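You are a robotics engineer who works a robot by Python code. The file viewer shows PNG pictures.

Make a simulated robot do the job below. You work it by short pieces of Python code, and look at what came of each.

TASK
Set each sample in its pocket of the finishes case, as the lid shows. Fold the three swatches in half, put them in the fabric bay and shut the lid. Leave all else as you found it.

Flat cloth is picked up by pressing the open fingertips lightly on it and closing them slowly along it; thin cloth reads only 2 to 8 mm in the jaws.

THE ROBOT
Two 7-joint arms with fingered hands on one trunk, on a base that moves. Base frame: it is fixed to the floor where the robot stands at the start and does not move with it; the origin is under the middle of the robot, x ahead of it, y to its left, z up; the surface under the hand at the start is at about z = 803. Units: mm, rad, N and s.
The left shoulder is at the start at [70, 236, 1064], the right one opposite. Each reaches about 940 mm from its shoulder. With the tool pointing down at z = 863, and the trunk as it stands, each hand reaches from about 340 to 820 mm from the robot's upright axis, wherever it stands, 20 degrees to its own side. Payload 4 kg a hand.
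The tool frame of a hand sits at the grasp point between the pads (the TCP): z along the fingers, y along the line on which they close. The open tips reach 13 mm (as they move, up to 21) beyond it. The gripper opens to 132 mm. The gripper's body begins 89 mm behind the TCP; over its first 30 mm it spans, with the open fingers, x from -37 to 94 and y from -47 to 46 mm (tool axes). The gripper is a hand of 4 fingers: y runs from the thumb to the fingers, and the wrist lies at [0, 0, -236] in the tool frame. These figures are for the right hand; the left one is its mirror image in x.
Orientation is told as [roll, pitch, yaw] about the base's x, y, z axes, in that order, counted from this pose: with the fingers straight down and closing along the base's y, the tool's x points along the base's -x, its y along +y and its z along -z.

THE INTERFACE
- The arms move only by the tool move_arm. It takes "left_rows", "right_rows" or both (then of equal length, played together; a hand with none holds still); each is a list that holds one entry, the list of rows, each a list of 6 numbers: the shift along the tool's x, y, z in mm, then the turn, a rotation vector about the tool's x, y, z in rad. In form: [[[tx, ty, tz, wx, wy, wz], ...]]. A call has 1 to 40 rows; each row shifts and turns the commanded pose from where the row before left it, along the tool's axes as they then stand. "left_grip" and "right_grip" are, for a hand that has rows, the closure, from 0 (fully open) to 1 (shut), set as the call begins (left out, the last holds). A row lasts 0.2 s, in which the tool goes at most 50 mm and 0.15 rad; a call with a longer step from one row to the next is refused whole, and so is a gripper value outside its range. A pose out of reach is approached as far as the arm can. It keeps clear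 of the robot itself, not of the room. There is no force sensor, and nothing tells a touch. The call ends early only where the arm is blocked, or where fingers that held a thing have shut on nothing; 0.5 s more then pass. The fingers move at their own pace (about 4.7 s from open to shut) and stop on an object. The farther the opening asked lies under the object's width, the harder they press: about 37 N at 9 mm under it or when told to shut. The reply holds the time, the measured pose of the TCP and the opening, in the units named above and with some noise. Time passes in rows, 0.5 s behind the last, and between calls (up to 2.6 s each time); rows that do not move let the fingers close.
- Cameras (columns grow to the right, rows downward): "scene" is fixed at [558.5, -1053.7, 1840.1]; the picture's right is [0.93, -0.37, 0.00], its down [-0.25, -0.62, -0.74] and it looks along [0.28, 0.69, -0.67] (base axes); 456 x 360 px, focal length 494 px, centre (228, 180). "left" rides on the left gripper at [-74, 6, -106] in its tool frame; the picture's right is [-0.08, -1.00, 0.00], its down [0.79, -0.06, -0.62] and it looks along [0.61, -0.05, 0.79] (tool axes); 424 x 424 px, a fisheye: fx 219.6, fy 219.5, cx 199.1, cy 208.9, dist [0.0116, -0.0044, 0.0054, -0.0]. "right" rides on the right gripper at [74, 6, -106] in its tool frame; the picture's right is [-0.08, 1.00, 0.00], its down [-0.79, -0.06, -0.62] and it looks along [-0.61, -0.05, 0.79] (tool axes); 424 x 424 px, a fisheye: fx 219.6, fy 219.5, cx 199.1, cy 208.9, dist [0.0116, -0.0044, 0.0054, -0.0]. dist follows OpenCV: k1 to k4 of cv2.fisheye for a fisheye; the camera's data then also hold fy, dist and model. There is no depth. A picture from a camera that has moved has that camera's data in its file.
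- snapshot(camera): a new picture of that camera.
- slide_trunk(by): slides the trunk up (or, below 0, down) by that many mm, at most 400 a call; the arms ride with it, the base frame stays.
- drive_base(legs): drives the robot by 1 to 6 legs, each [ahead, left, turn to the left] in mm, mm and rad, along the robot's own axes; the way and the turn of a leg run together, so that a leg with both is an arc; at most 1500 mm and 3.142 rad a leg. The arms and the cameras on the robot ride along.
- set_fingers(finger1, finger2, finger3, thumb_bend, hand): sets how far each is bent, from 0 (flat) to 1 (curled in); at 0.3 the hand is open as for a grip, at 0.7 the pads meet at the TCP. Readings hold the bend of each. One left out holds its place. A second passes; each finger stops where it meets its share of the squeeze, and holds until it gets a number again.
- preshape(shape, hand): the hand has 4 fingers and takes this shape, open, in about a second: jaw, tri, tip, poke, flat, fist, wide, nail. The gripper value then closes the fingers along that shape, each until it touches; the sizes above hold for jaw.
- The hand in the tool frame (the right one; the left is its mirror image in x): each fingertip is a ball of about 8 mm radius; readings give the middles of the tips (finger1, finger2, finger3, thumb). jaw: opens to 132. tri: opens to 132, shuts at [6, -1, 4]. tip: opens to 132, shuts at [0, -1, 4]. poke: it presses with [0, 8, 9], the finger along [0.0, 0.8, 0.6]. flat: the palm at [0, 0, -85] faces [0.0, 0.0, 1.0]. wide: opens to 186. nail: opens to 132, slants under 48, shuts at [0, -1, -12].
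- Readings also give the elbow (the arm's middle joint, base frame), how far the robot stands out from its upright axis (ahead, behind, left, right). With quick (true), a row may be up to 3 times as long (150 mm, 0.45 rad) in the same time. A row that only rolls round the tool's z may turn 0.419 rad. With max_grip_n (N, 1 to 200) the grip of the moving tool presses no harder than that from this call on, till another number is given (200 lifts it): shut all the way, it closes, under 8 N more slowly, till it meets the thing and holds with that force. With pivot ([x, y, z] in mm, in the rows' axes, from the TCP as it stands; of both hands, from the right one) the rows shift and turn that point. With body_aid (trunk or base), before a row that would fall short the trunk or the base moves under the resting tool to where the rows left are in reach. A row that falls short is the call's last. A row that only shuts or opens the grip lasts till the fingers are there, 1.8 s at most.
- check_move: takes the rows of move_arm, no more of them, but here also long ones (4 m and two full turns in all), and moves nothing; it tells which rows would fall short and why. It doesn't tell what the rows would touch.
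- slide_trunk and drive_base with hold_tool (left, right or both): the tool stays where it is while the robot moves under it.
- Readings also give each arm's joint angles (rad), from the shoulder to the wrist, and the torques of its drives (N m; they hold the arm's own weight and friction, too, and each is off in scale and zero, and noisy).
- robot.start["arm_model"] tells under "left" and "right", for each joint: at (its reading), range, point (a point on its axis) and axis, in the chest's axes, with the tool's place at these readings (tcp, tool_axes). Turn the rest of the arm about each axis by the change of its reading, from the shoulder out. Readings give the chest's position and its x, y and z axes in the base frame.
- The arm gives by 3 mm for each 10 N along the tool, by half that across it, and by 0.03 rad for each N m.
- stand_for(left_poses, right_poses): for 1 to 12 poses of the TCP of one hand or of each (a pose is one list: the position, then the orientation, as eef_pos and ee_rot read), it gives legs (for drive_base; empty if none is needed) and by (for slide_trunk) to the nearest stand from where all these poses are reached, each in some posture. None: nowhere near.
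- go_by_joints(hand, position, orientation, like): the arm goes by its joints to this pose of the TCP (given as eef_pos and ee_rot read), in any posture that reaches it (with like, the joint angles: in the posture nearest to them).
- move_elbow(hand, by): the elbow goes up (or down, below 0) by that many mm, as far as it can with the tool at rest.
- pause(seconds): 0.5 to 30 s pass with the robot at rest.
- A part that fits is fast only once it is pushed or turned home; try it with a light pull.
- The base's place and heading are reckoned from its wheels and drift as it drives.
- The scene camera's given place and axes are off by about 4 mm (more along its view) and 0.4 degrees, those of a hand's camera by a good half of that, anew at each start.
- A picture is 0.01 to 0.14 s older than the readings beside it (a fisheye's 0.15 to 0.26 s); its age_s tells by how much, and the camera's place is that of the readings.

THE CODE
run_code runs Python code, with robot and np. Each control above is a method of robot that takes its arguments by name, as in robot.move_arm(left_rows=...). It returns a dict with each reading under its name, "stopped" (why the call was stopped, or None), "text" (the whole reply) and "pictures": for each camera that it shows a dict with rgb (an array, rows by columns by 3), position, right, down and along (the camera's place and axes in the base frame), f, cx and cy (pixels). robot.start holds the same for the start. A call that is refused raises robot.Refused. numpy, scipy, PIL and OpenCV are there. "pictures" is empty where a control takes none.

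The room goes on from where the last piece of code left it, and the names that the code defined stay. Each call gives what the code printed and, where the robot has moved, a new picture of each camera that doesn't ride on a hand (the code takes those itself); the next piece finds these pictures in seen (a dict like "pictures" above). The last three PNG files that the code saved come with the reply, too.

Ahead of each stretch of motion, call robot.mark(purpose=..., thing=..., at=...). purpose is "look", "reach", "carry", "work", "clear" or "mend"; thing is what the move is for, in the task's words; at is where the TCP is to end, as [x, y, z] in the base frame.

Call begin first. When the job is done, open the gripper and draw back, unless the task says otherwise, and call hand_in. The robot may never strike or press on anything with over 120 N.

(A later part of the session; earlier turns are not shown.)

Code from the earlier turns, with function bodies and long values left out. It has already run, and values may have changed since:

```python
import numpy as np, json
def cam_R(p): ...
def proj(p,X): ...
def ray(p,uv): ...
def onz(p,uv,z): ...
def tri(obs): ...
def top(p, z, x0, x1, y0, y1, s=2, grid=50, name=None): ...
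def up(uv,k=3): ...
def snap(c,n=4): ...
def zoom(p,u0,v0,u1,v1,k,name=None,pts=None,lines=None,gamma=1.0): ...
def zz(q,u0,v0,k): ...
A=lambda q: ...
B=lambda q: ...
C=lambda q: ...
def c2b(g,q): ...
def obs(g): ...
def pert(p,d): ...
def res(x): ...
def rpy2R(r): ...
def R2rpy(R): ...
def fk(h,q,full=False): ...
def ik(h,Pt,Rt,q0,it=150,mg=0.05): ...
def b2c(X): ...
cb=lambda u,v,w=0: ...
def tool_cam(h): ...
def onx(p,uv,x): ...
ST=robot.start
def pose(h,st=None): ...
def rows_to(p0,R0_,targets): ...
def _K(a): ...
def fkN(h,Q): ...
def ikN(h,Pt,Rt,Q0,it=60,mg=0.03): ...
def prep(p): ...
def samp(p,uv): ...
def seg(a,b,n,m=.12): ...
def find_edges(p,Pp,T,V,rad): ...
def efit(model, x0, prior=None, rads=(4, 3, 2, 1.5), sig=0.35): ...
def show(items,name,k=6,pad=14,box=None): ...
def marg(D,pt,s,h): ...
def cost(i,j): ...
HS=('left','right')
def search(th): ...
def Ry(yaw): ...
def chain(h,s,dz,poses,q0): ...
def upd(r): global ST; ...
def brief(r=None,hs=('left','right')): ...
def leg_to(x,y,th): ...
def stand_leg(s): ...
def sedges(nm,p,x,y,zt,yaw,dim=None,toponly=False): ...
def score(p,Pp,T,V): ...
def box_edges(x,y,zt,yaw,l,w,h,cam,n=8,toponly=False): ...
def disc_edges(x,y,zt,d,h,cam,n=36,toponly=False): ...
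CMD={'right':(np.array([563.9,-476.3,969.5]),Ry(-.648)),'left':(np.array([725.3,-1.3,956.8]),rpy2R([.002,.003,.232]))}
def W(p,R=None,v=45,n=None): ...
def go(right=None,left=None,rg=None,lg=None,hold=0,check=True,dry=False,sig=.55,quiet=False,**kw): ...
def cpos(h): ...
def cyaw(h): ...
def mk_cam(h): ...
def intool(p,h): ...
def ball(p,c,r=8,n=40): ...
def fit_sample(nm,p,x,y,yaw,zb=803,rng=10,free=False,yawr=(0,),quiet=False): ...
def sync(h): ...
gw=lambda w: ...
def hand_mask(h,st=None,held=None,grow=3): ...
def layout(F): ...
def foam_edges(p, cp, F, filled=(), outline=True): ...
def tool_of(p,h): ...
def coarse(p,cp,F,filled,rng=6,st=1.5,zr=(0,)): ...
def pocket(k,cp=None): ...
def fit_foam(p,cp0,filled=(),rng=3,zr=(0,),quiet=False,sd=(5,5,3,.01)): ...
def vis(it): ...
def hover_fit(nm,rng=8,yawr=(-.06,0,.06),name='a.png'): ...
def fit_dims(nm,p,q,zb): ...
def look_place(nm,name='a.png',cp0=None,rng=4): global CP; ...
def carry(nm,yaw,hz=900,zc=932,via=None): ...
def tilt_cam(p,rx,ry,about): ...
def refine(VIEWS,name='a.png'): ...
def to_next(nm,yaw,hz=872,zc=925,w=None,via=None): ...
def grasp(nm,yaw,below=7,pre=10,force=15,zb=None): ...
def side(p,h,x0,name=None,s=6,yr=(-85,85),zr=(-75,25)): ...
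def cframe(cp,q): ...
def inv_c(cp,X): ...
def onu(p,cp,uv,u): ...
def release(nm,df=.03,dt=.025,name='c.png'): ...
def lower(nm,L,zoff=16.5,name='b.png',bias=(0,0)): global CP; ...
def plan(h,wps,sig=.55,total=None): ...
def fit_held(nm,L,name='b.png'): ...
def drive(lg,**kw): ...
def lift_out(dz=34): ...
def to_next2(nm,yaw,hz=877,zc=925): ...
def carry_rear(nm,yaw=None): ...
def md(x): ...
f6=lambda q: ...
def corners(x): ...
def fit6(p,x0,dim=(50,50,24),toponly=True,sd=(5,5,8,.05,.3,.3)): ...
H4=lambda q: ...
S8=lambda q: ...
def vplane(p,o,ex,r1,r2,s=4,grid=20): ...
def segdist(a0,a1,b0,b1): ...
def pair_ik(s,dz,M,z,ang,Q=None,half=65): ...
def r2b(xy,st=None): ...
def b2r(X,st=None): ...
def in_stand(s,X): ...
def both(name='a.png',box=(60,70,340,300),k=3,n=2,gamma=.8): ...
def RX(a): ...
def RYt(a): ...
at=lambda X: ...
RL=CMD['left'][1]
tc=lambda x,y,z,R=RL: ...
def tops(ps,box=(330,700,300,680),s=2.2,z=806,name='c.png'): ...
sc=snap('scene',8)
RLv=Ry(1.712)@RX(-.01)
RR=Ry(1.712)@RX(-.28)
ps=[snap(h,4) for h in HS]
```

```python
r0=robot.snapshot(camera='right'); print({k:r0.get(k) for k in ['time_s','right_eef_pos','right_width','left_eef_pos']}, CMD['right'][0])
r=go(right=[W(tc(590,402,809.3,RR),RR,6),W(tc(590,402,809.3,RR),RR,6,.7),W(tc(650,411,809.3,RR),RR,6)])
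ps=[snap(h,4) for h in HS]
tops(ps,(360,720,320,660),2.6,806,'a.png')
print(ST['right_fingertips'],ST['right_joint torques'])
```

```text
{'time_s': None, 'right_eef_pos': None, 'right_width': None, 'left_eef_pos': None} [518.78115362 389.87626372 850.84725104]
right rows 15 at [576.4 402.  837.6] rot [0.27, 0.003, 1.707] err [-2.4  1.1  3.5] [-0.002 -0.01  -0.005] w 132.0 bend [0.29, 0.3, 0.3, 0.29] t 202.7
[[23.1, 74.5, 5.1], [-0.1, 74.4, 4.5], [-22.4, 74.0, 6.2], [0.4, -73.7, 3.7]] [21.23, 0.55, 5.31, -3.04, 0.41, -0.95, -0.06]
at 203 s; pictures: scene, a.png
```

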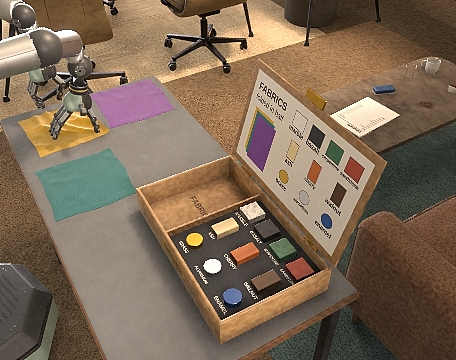

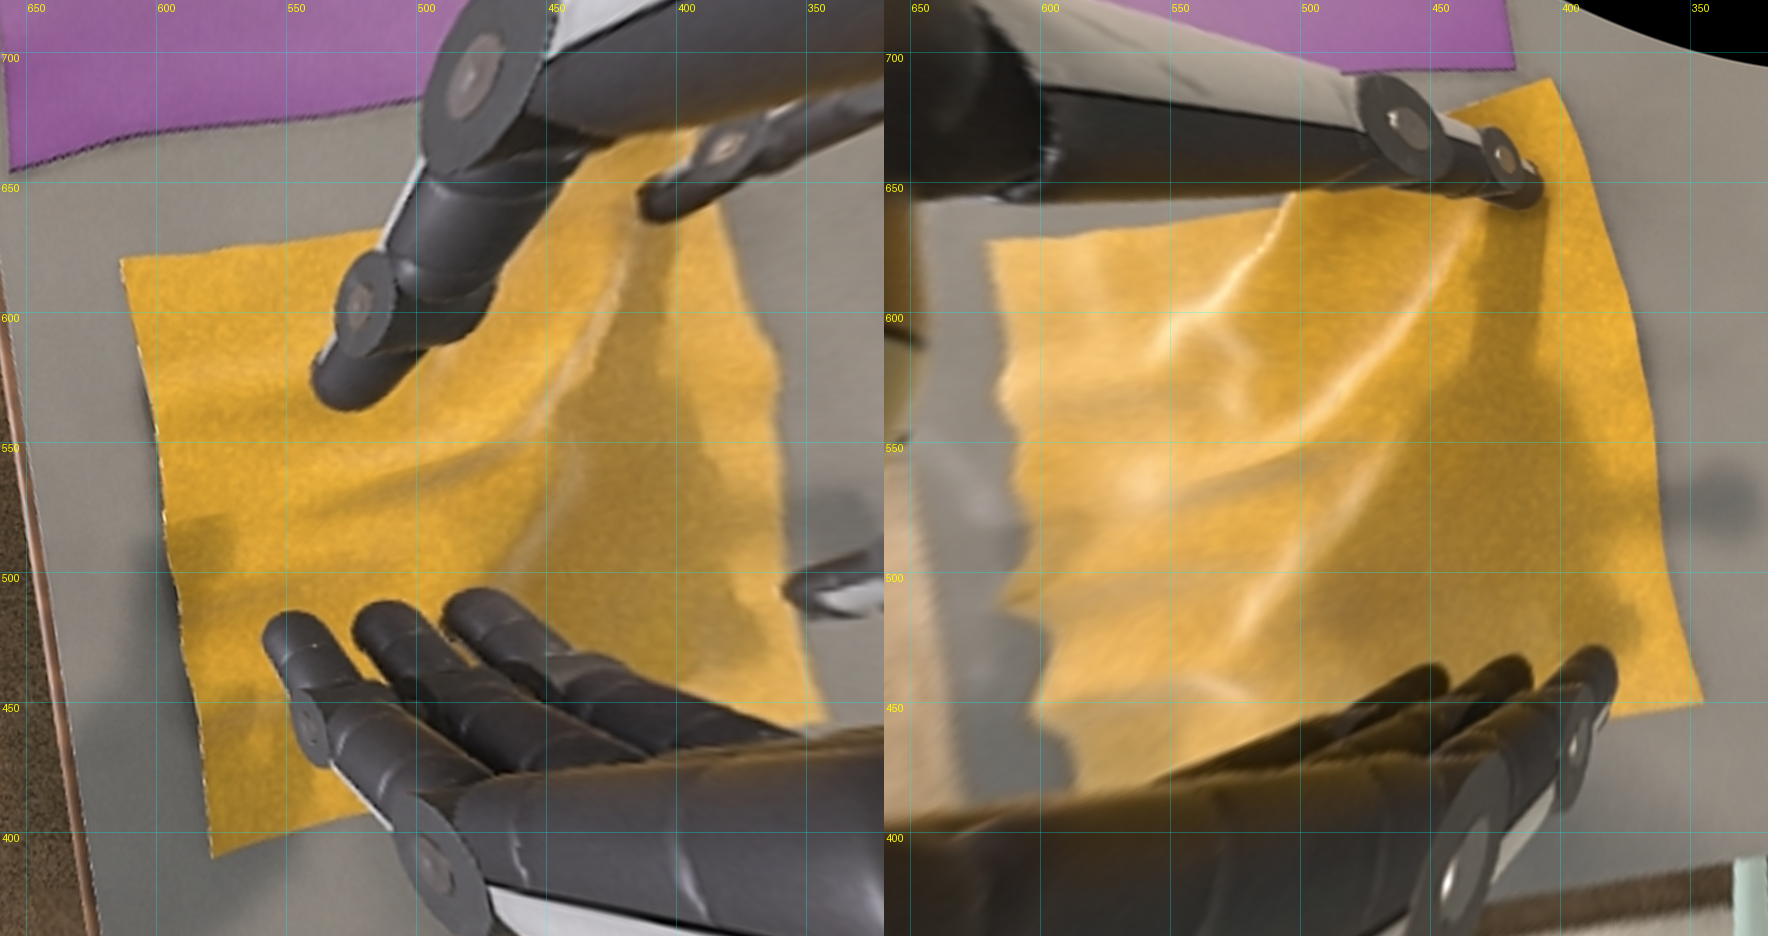

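```python
YP=1.80
RP={'left':Ry(YP)@RX(-.02),'right':Ry(YP)@RX(-.025)}
robot.mark(purpose='reach',thing='yellow swatch',at=[558.5,407.5,817])
r=go(right=[W(CMD['right'][0]+[-1,0,25],None,15),W([560,406,872],RP['right'],20,5),W([558.5,407.5,858],RP['right'],4)],
     left=[W([520,545,862],RP['left'],4)],rg=gw(46),hold=2)
ps=[snap(h,6) for h in HS]
tops(ps,(370,720,320,650),2.7,806,'a.png')
sc=snap('scene',8); zoom(sc,0,70,130,180,8,'c.png',gamma=1.0)
print(ST['right_fingertips'],ST['left_fingertips'])
```

```text
right rows 14 at [556.8 408.4 858.3] rot [0.033, 0.004, 1.796] err [-1.7  0.9  0.3] [-0.006  0.007 -0.004] w 45.6 bend [0.56, 0.57, 0.57, 0.56] t 206.0
left rows 14 at [519.2 546.6 861.5] rot [0.028, 0.002, 1.798] err [-0.8  1.6 -0.5] [-0.004  0.007 -0.002] w 46.2 bend [0.56, 0.56, 0.56, 0.56] t 206.0
[[23.0, 31.5, 5.2], [0.5, 30.8, 4.7], [-23.1, 29.9, 4.7], [-0.2, -31.4, 2.9]] [[-22.9, 29.8, 4.9], [0.2, 31.2, 5.3], [22.6, 31.4, 4.6], [-0.1, -32.8, 4.2]]
at 206 s; pictures: scene, a.png, c.png
```

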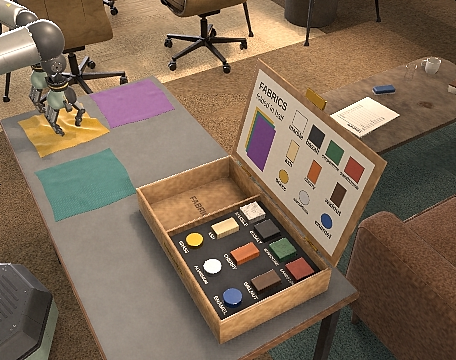

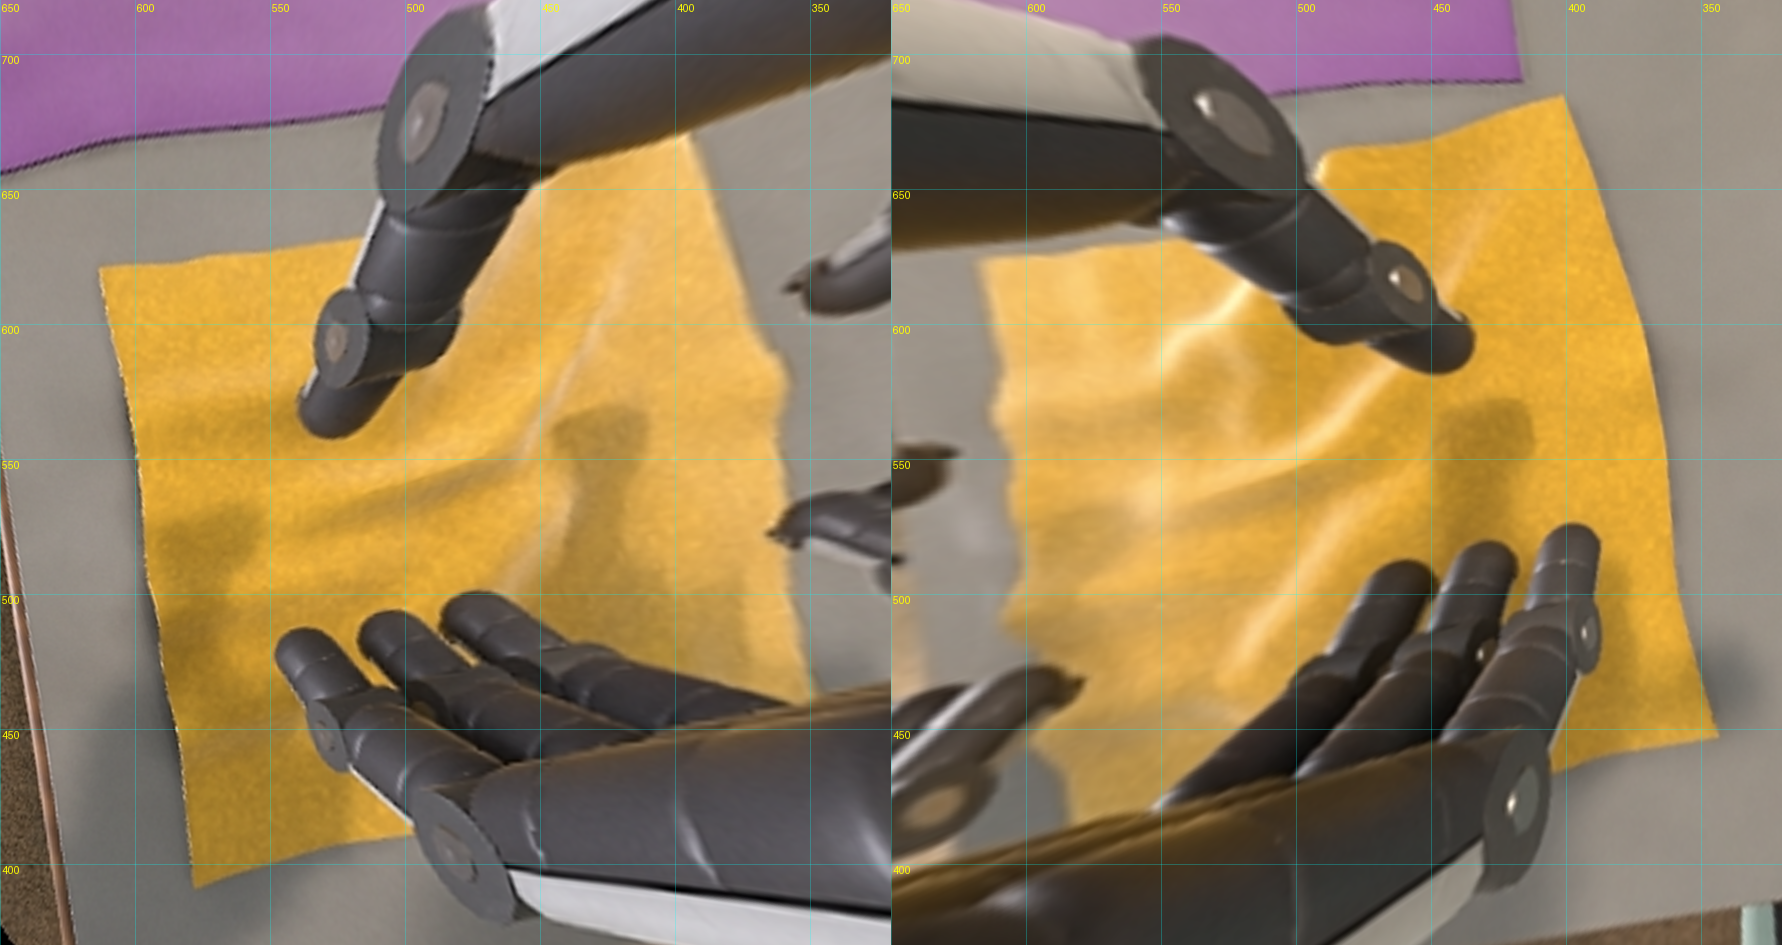

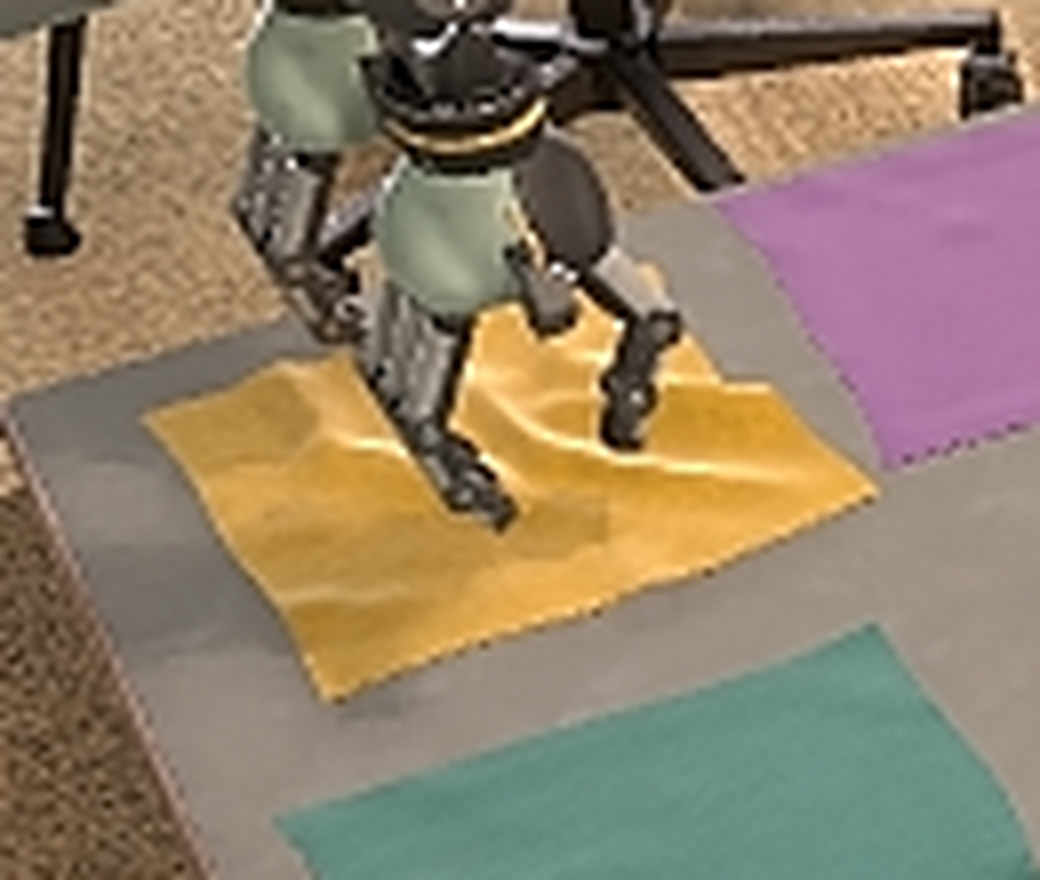

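```python
r=go(right=[W([556.5,408,828],None,15),W([556.5,408,816.8],None,6)],left=[W([516,544.5,829],None,15),W([516,544.5,817.8],None,6)])
print(ST['right_joint torques'],ST['left_joint torques'])
Z=[[[0,0,0,0,0,0]]]
r=upd(robot.move_arm(left_rows=Z,right_rows=Z,left_grip=gw(16),right_grip=gw(16)))
for h in HS: print(h,ST[h+'_eef_pos'],ST[h+'_width'],ST[h+'_bend'],ST[h+'_fingertips'],ST['time_s'])
ps=both('a.png',box=(40,100,340,330),k=3,n=3,gamma=1.0)
sc=snap('scene',8); zoom(sc,0,70,130,180,8,'c.png',gamma=1.0)
```

```text
right rows 6 at [555.  408.7 819.4] rot [0.028, 0.004, 1.796] err [-1.5  0.7  2.6] [-0.005  0.002 -0.004] w 45.8 bend [0.56, 0.57, 0.57, 0.56] t 207.6
left rows 6 at [515.2 545.6 820.2] rot [0.021, 0.002, 1.8] err [-0.8  1.1  2.4] [-0.002  0.001 -0.   ] w 46.2 bend [0.56, 0.56, 0.56, 0.56] t 207.6
[20.38, -0.18, 7.4, 0.09, 0.11, 0.17, 0.0] [20.87, -0.69, 10.53, 0.19, -0.14, 0.25, -0.05]
left [514.8, 545.0, 818.5] 12.6 [0.74, 0.67, 0.73, 0.69] [[-23.0, 2.2, -0.3], [0.3, 13.9, 3.7], [23.3, 3.1, 1.5], [-0.8, -0.2, -5.7]] 208.9
right [554.4, 408.7, 817.6] 12.6 [0.74, 0.67, 0.73, 0.71] [[23.0, 2.6, 0.8], [0.7, 13.3, 3.5], [-22.3, 3.1, 0.4], [-0.1, 2.3, -7.4]] 208.9
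at 210 s; pictures: scene, a.png, c.png
```

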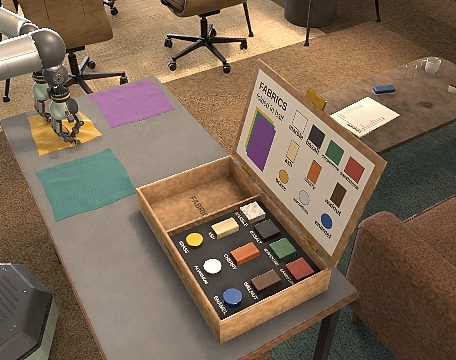

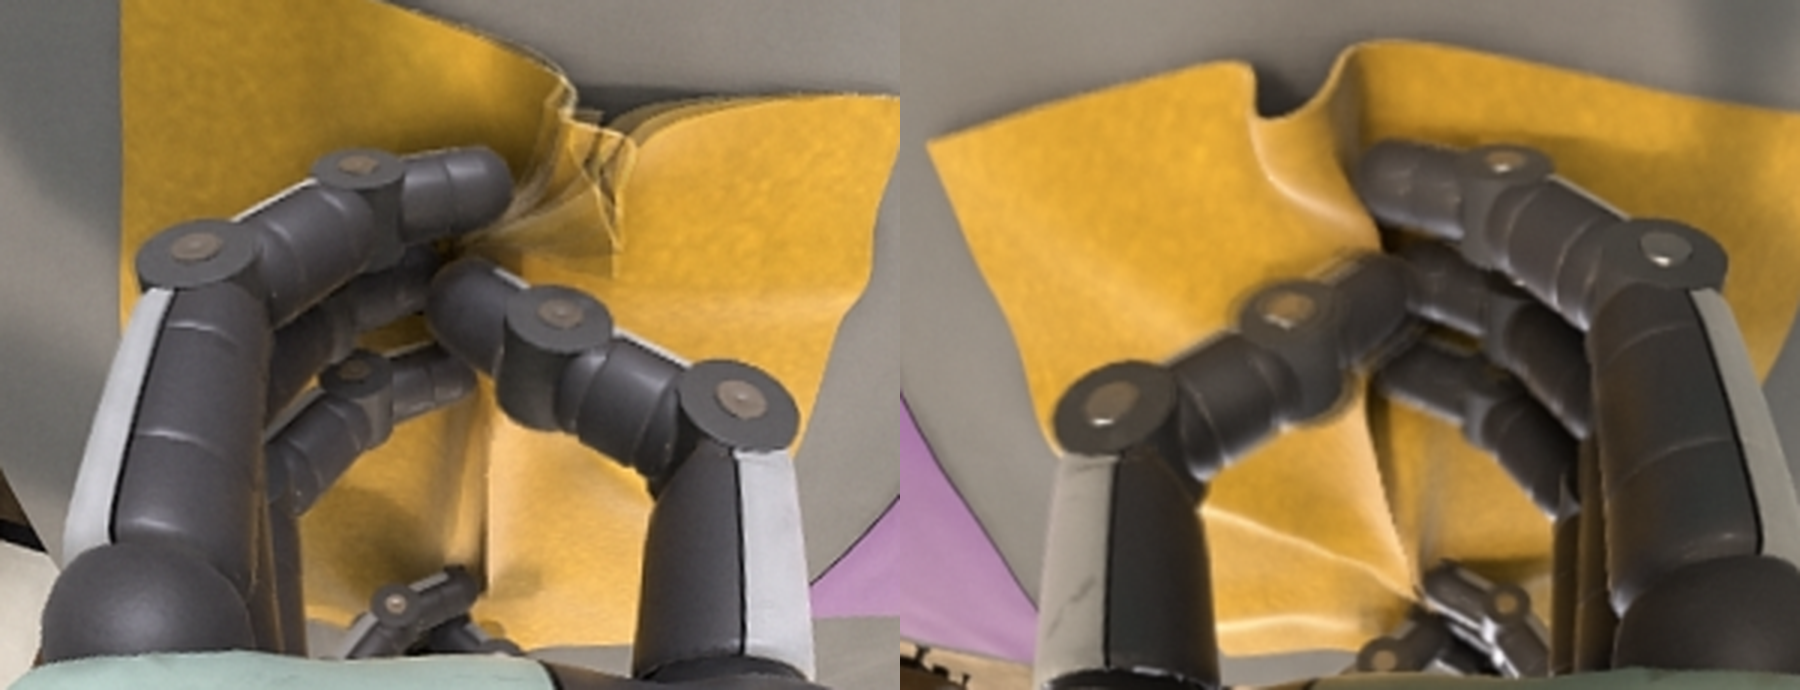

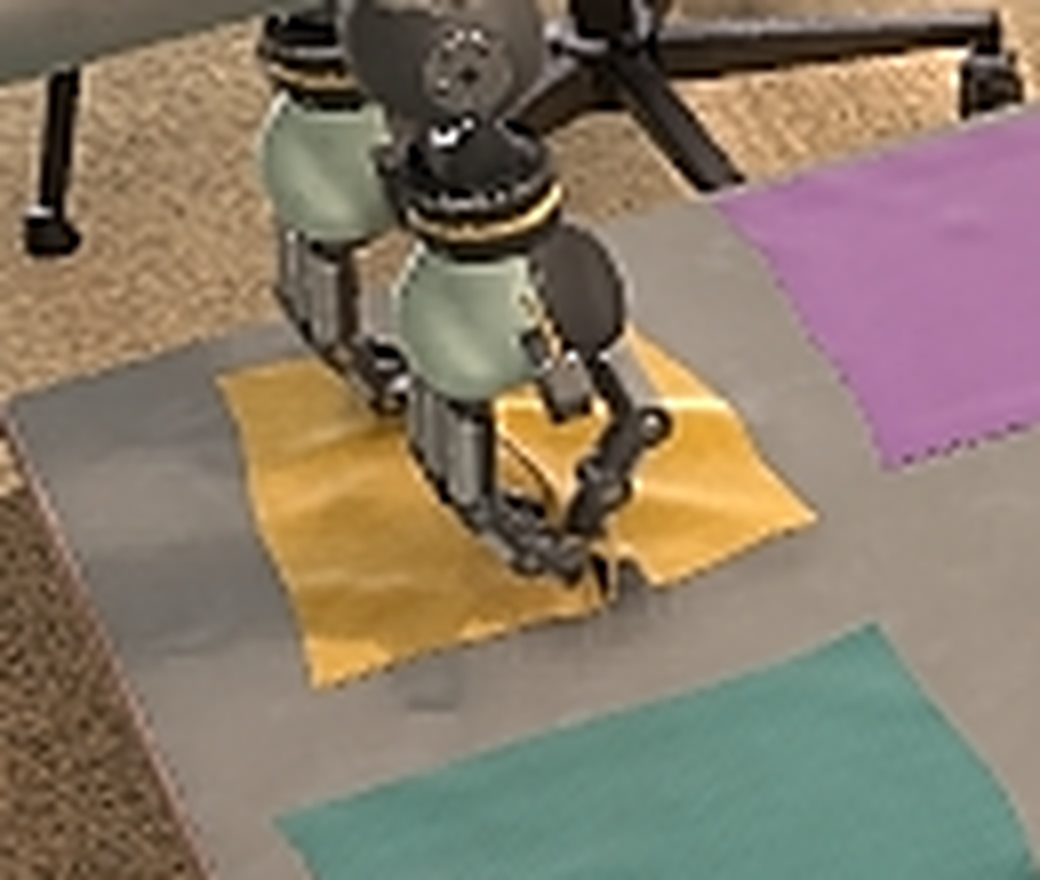

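```python
ps=[snap(h,6) for h in HS]
zoom(ps[0],100,100,300,330,5,'a.png',gamma=.8)
zoom(ps[1],100,100,300,330,5,'b.png',gamma=.8)
tops(ps,(370,720,320,650),2.7,806,'c.png')
```

```text
at 210 s; pictures: a.png, b.png, c.png
```

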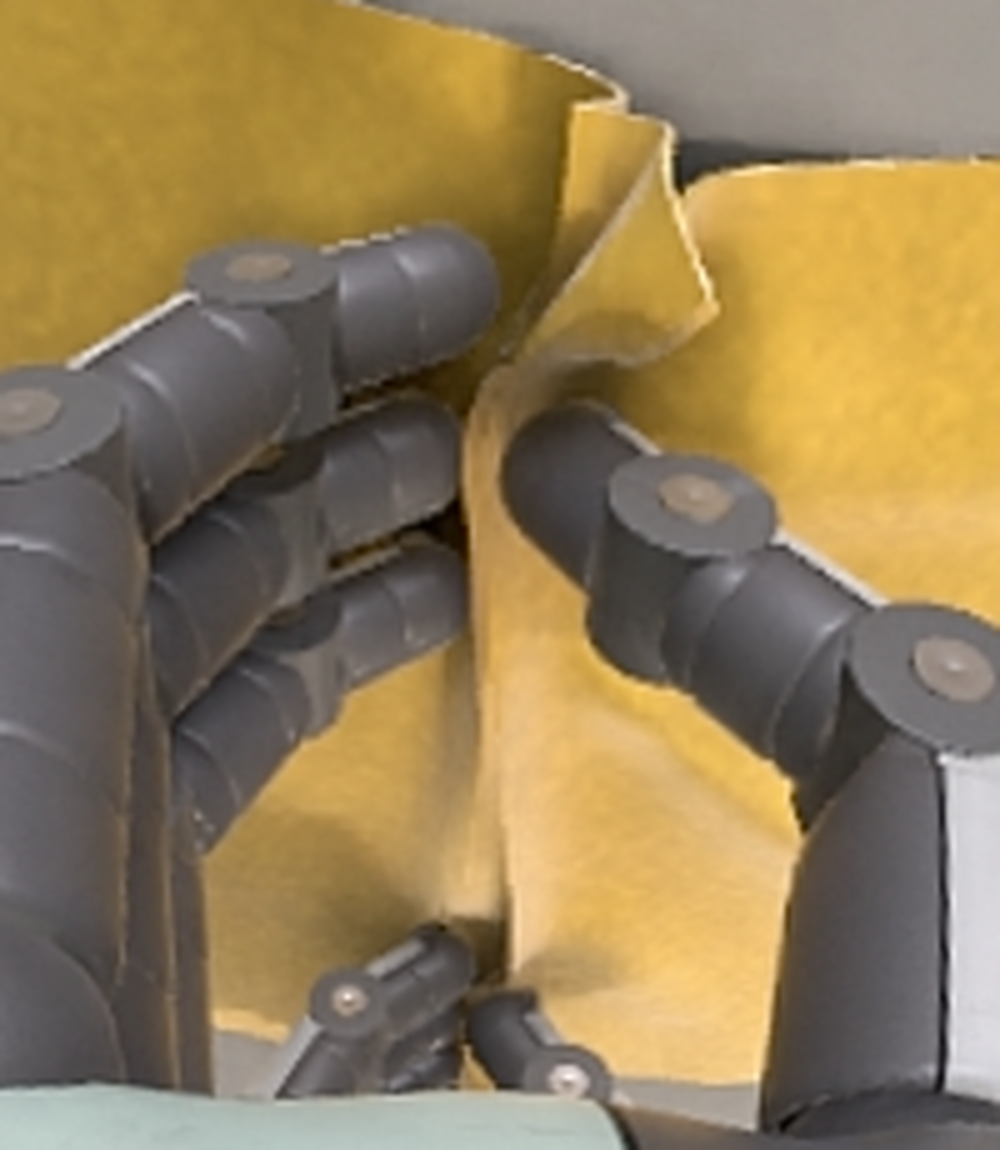

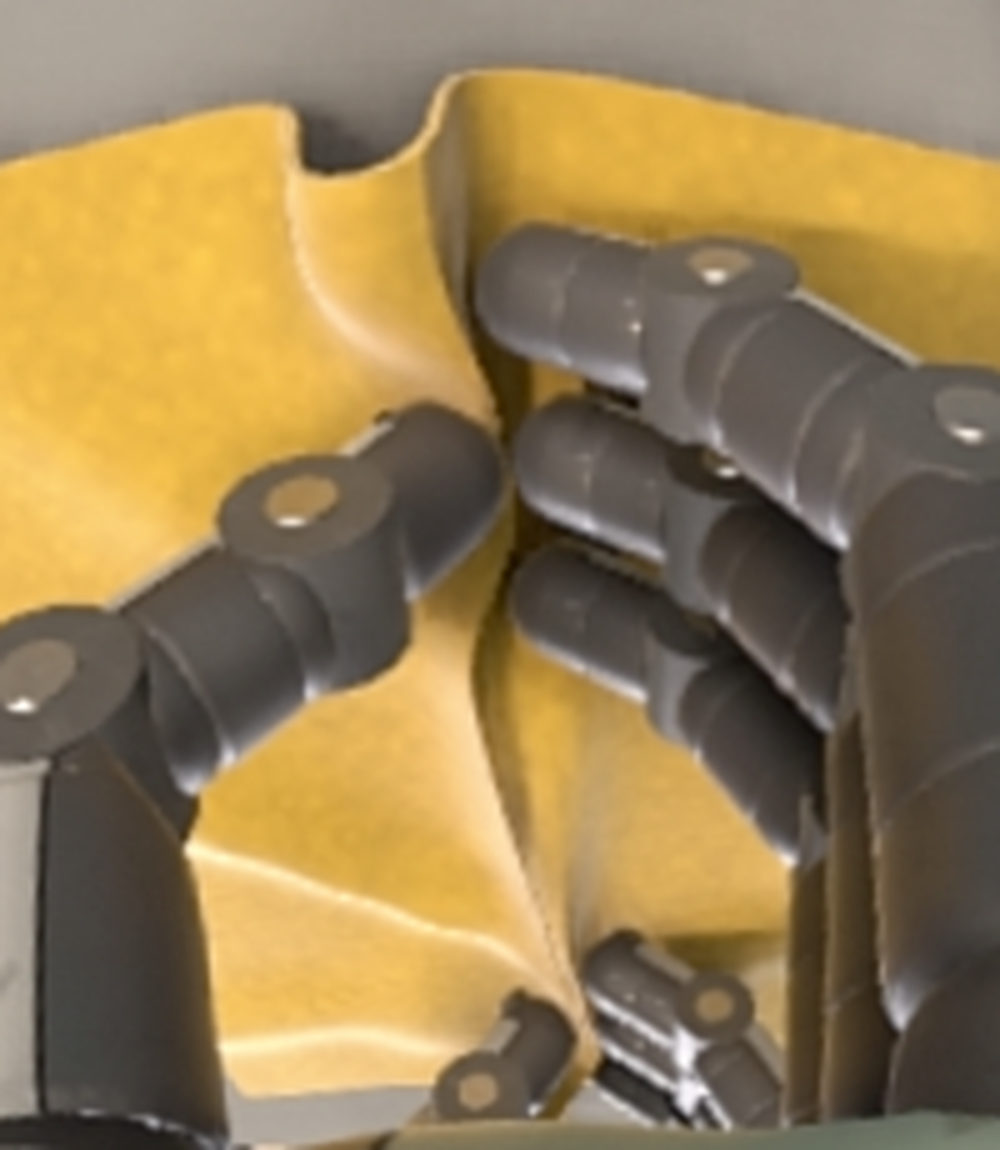

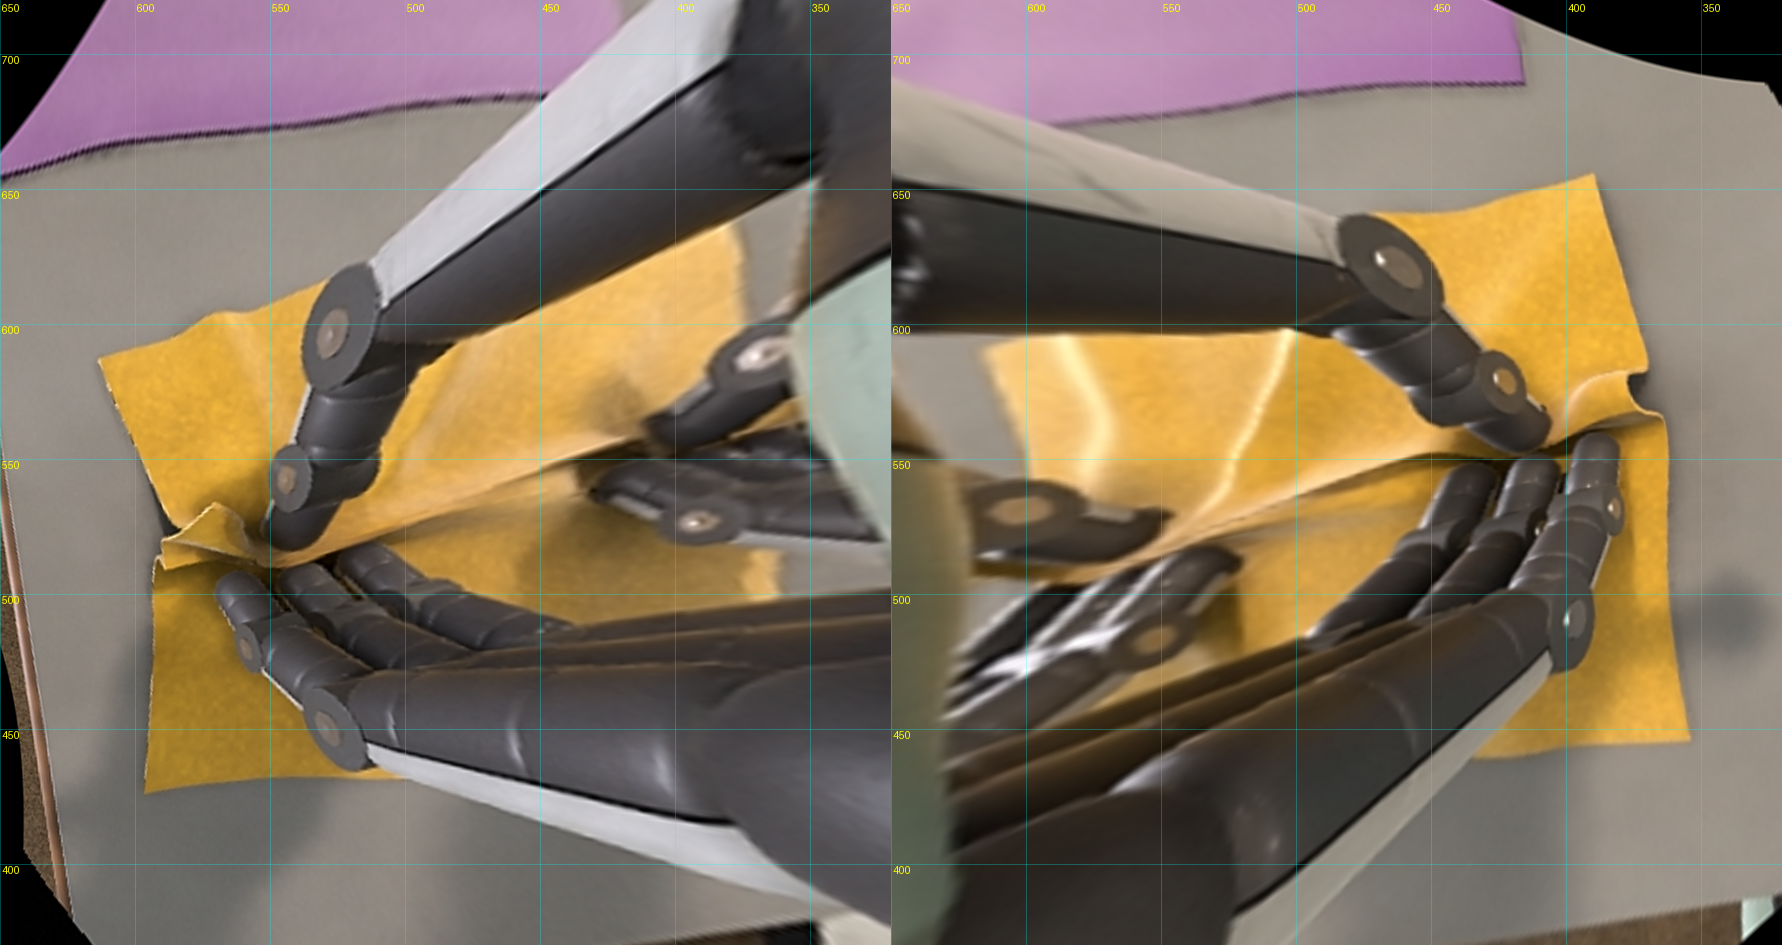

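```python
robot.mark(purpose='mend',thing='yellow swatch',at=[556.5,408,817])
RF=Ry(YP)@RX(.04)
# finger tips (y=31, z=5) touch at told TCP z = 814.4+5+31*.04
r=go(right=[W([556.5,408,828],None,20),W([556.5,408,828],RF,20,4.5),W([556.5,408,817.8],RF,6)],rg=gw(46))
print(ST['right_fingertips'],ST['right_joint torques'])
r=upd(robot.move_arm(right_rows=Z,right_grip=gw(16)))
for h in HS: print(h,ST[h+'_eef_pos'],ST[h+'_width'],ST[h+'_bend'],ST[h+'_fingertips'],ST['time_s'])
```

```text
right rows 9 at [554.9 408.1 820.3] rot [-0.031, 0.003, 1.796] err [-1.6  0.1  2.5] [-0.005  0.008 -0.004] w 45.4 bend [0.56, 0.56, 0.56, 0.56] t 212.2
[[23.0, 30.1, 5.2], [-0.2, 31.0, 5.1], [-23.5, 30.5, 5.4], [0.2, -32.2, 4.2]] [20.14, -0.32, 7.64, -0.96, 0.29, -0.22, -0.04]
left [514.4, 545.6, 819.8] 5.0 [0.7, 0.69, 0.7, 0.68] [[-23.1, 8.2, 5.9], [-0.5, 10.0, 4.9], [23.0, 7.9, 5.1], [-0.3, -10.8, 3.2]] 213.8
right [554.7, 408.6, 819.3] 16.4 [0.66, 0.65, 0.66, 0.65] [[23.3, 15.1, 4.7], [0.3, 15.3, 4.8], [-23.5, 15.4, 5.3], [0.8, -16.7, 3.1]] 213.8
at 214 s; pictures: scene
```

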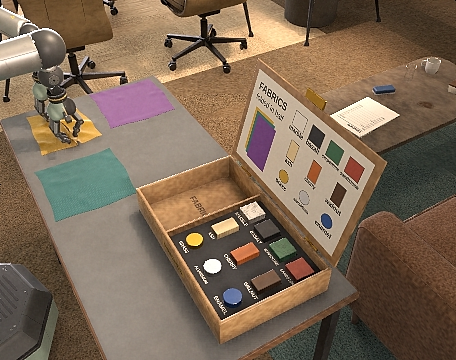

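```python
ps=[snap(h,6) for h in HS]
zoom(ps[1],100,100,300,330,5,'b.png',gamma=.8)
tops(ps,(370,720,320,650),2.7,806,'c.png')
sc=snap('scene',8); zoom(sc,0,70,130,180,8,'a.png',gamma=1.0)
```

```text
at 214 s; pictures: b.png, c.png, a.png
```

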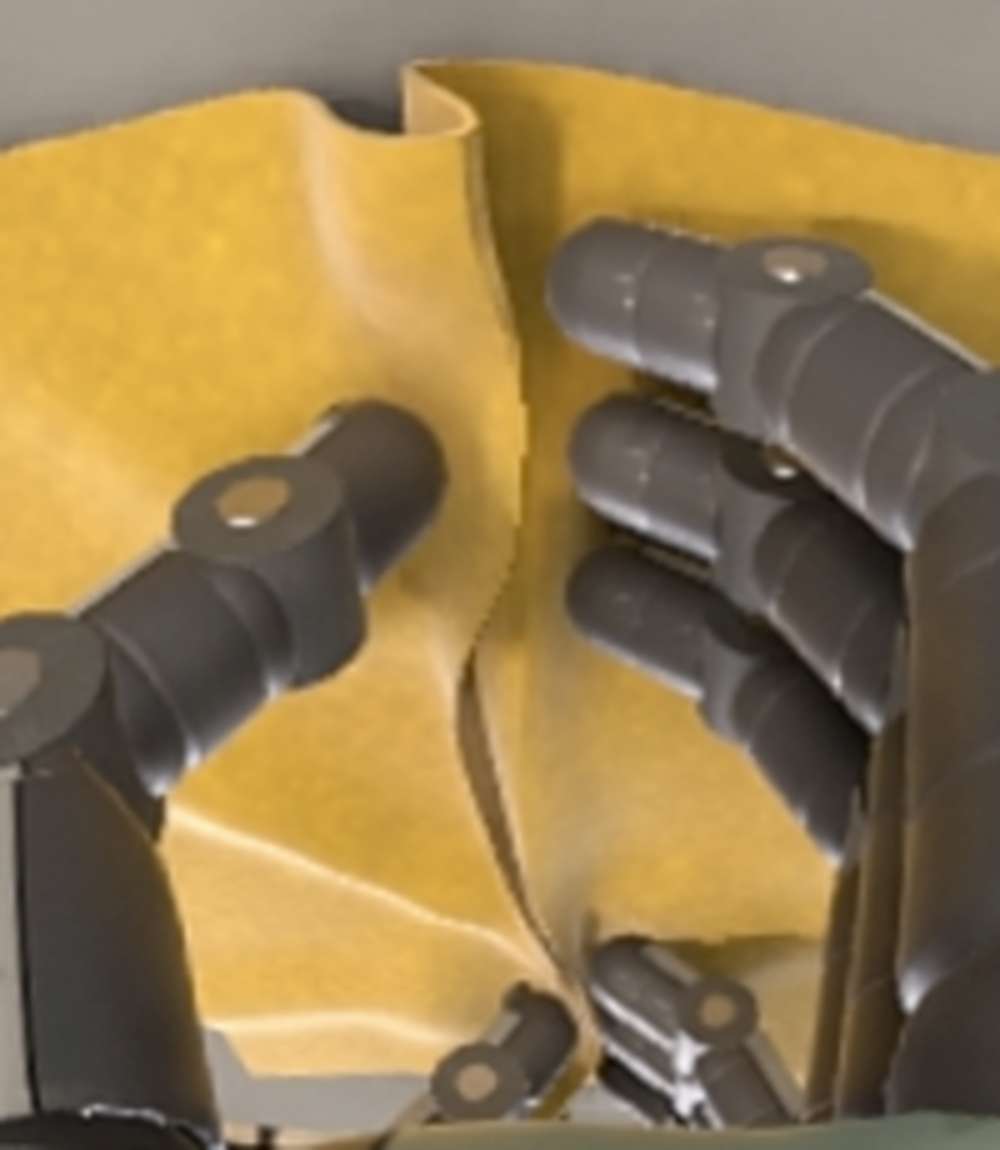

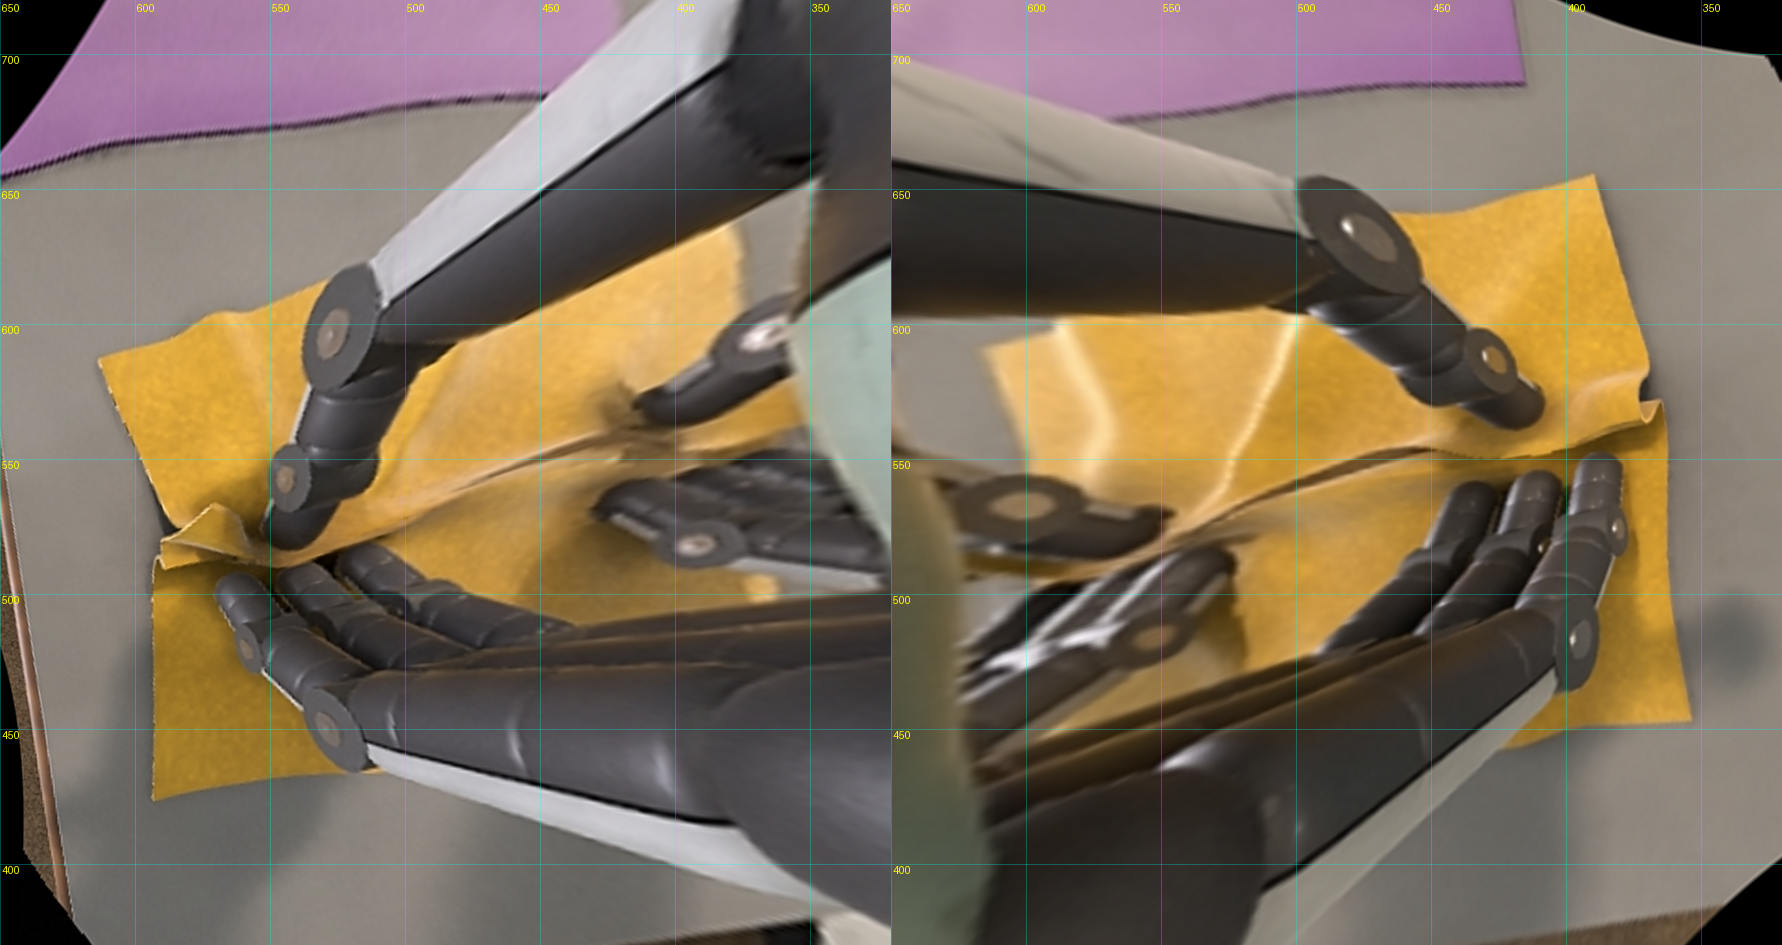

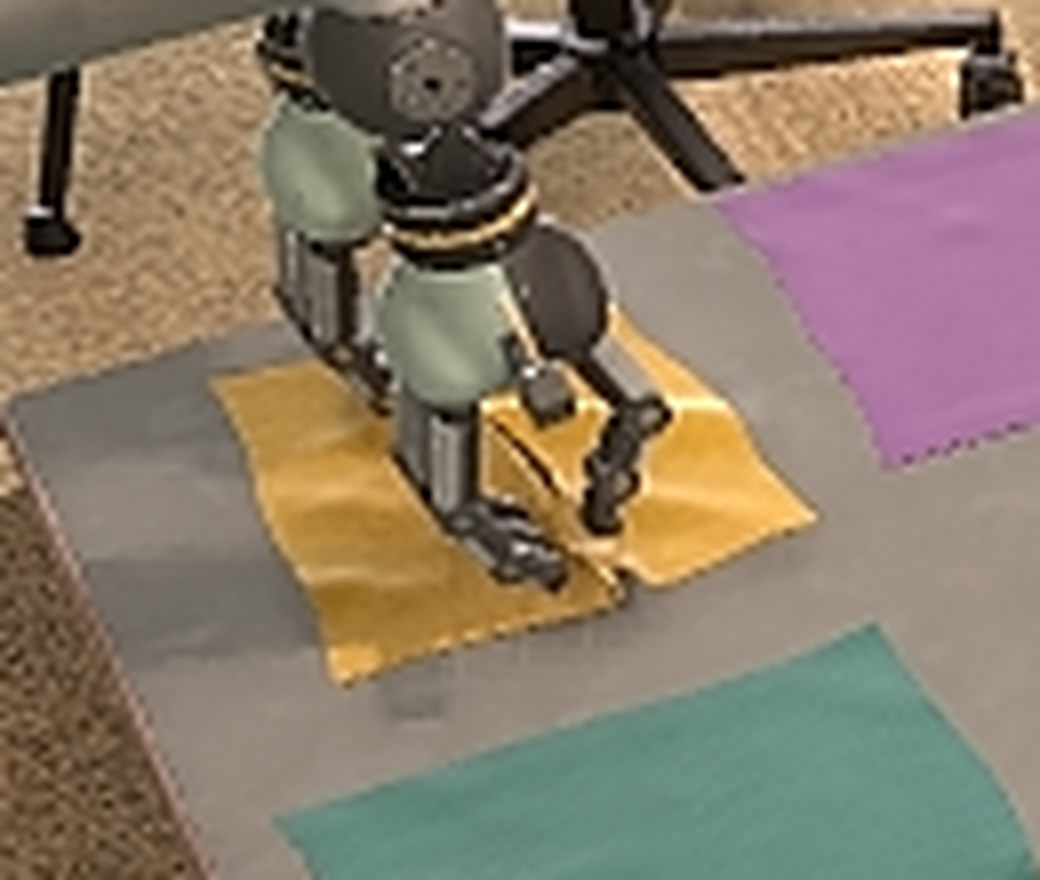

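```python
FT=np.array([0,35,5.]); RF=Ry(1.72)@RX(.28)
fc=lambda x,y,z,R=RF: np.array([x,y,z])-R@FT
robot.mark(purpose='mend',thing='yellow swatch',at=fc(437,394,810.5).tolist())
r=go(right=[W([556,408,845],None,25),W(fc(486,400,838),RF,25,3),W(fc(484,400,822),RF,12),W(fc(484,400,810.5),RF,6),W(fc(484,400,810.5),RF,6,.7),W(fc(437,394,810.5),RF,6)],rg=gw(54))
ps=[snap(h,6) for h in HS]
tops(ps,(370,720,320,650),2.7,806,'c.png')
sc=snap('scene',8); zoom(sc,0,70,130,180,8,'a.png',gamma=1.0)
print(ST['right_fingertips'],ST['left_width'])
```

```text
right rows 18 at [468.5 399.9 827.4] rot [-0.276, 0.002, 1.719] err [-0.4  1.1  2.4] [-0.003  0.004 -0.001] w 53.2 bend [0.54, 0.54, 0.54, 0.54] t 217.9
[[22.8, 34.7, 5.4], [0.3, 35.4, 5.4], [-22.1, 33.8, 5.3], [0.0, -36.2, 4.1]] 5.0
at 218 s; pictures: scene, c.png, a.png
```

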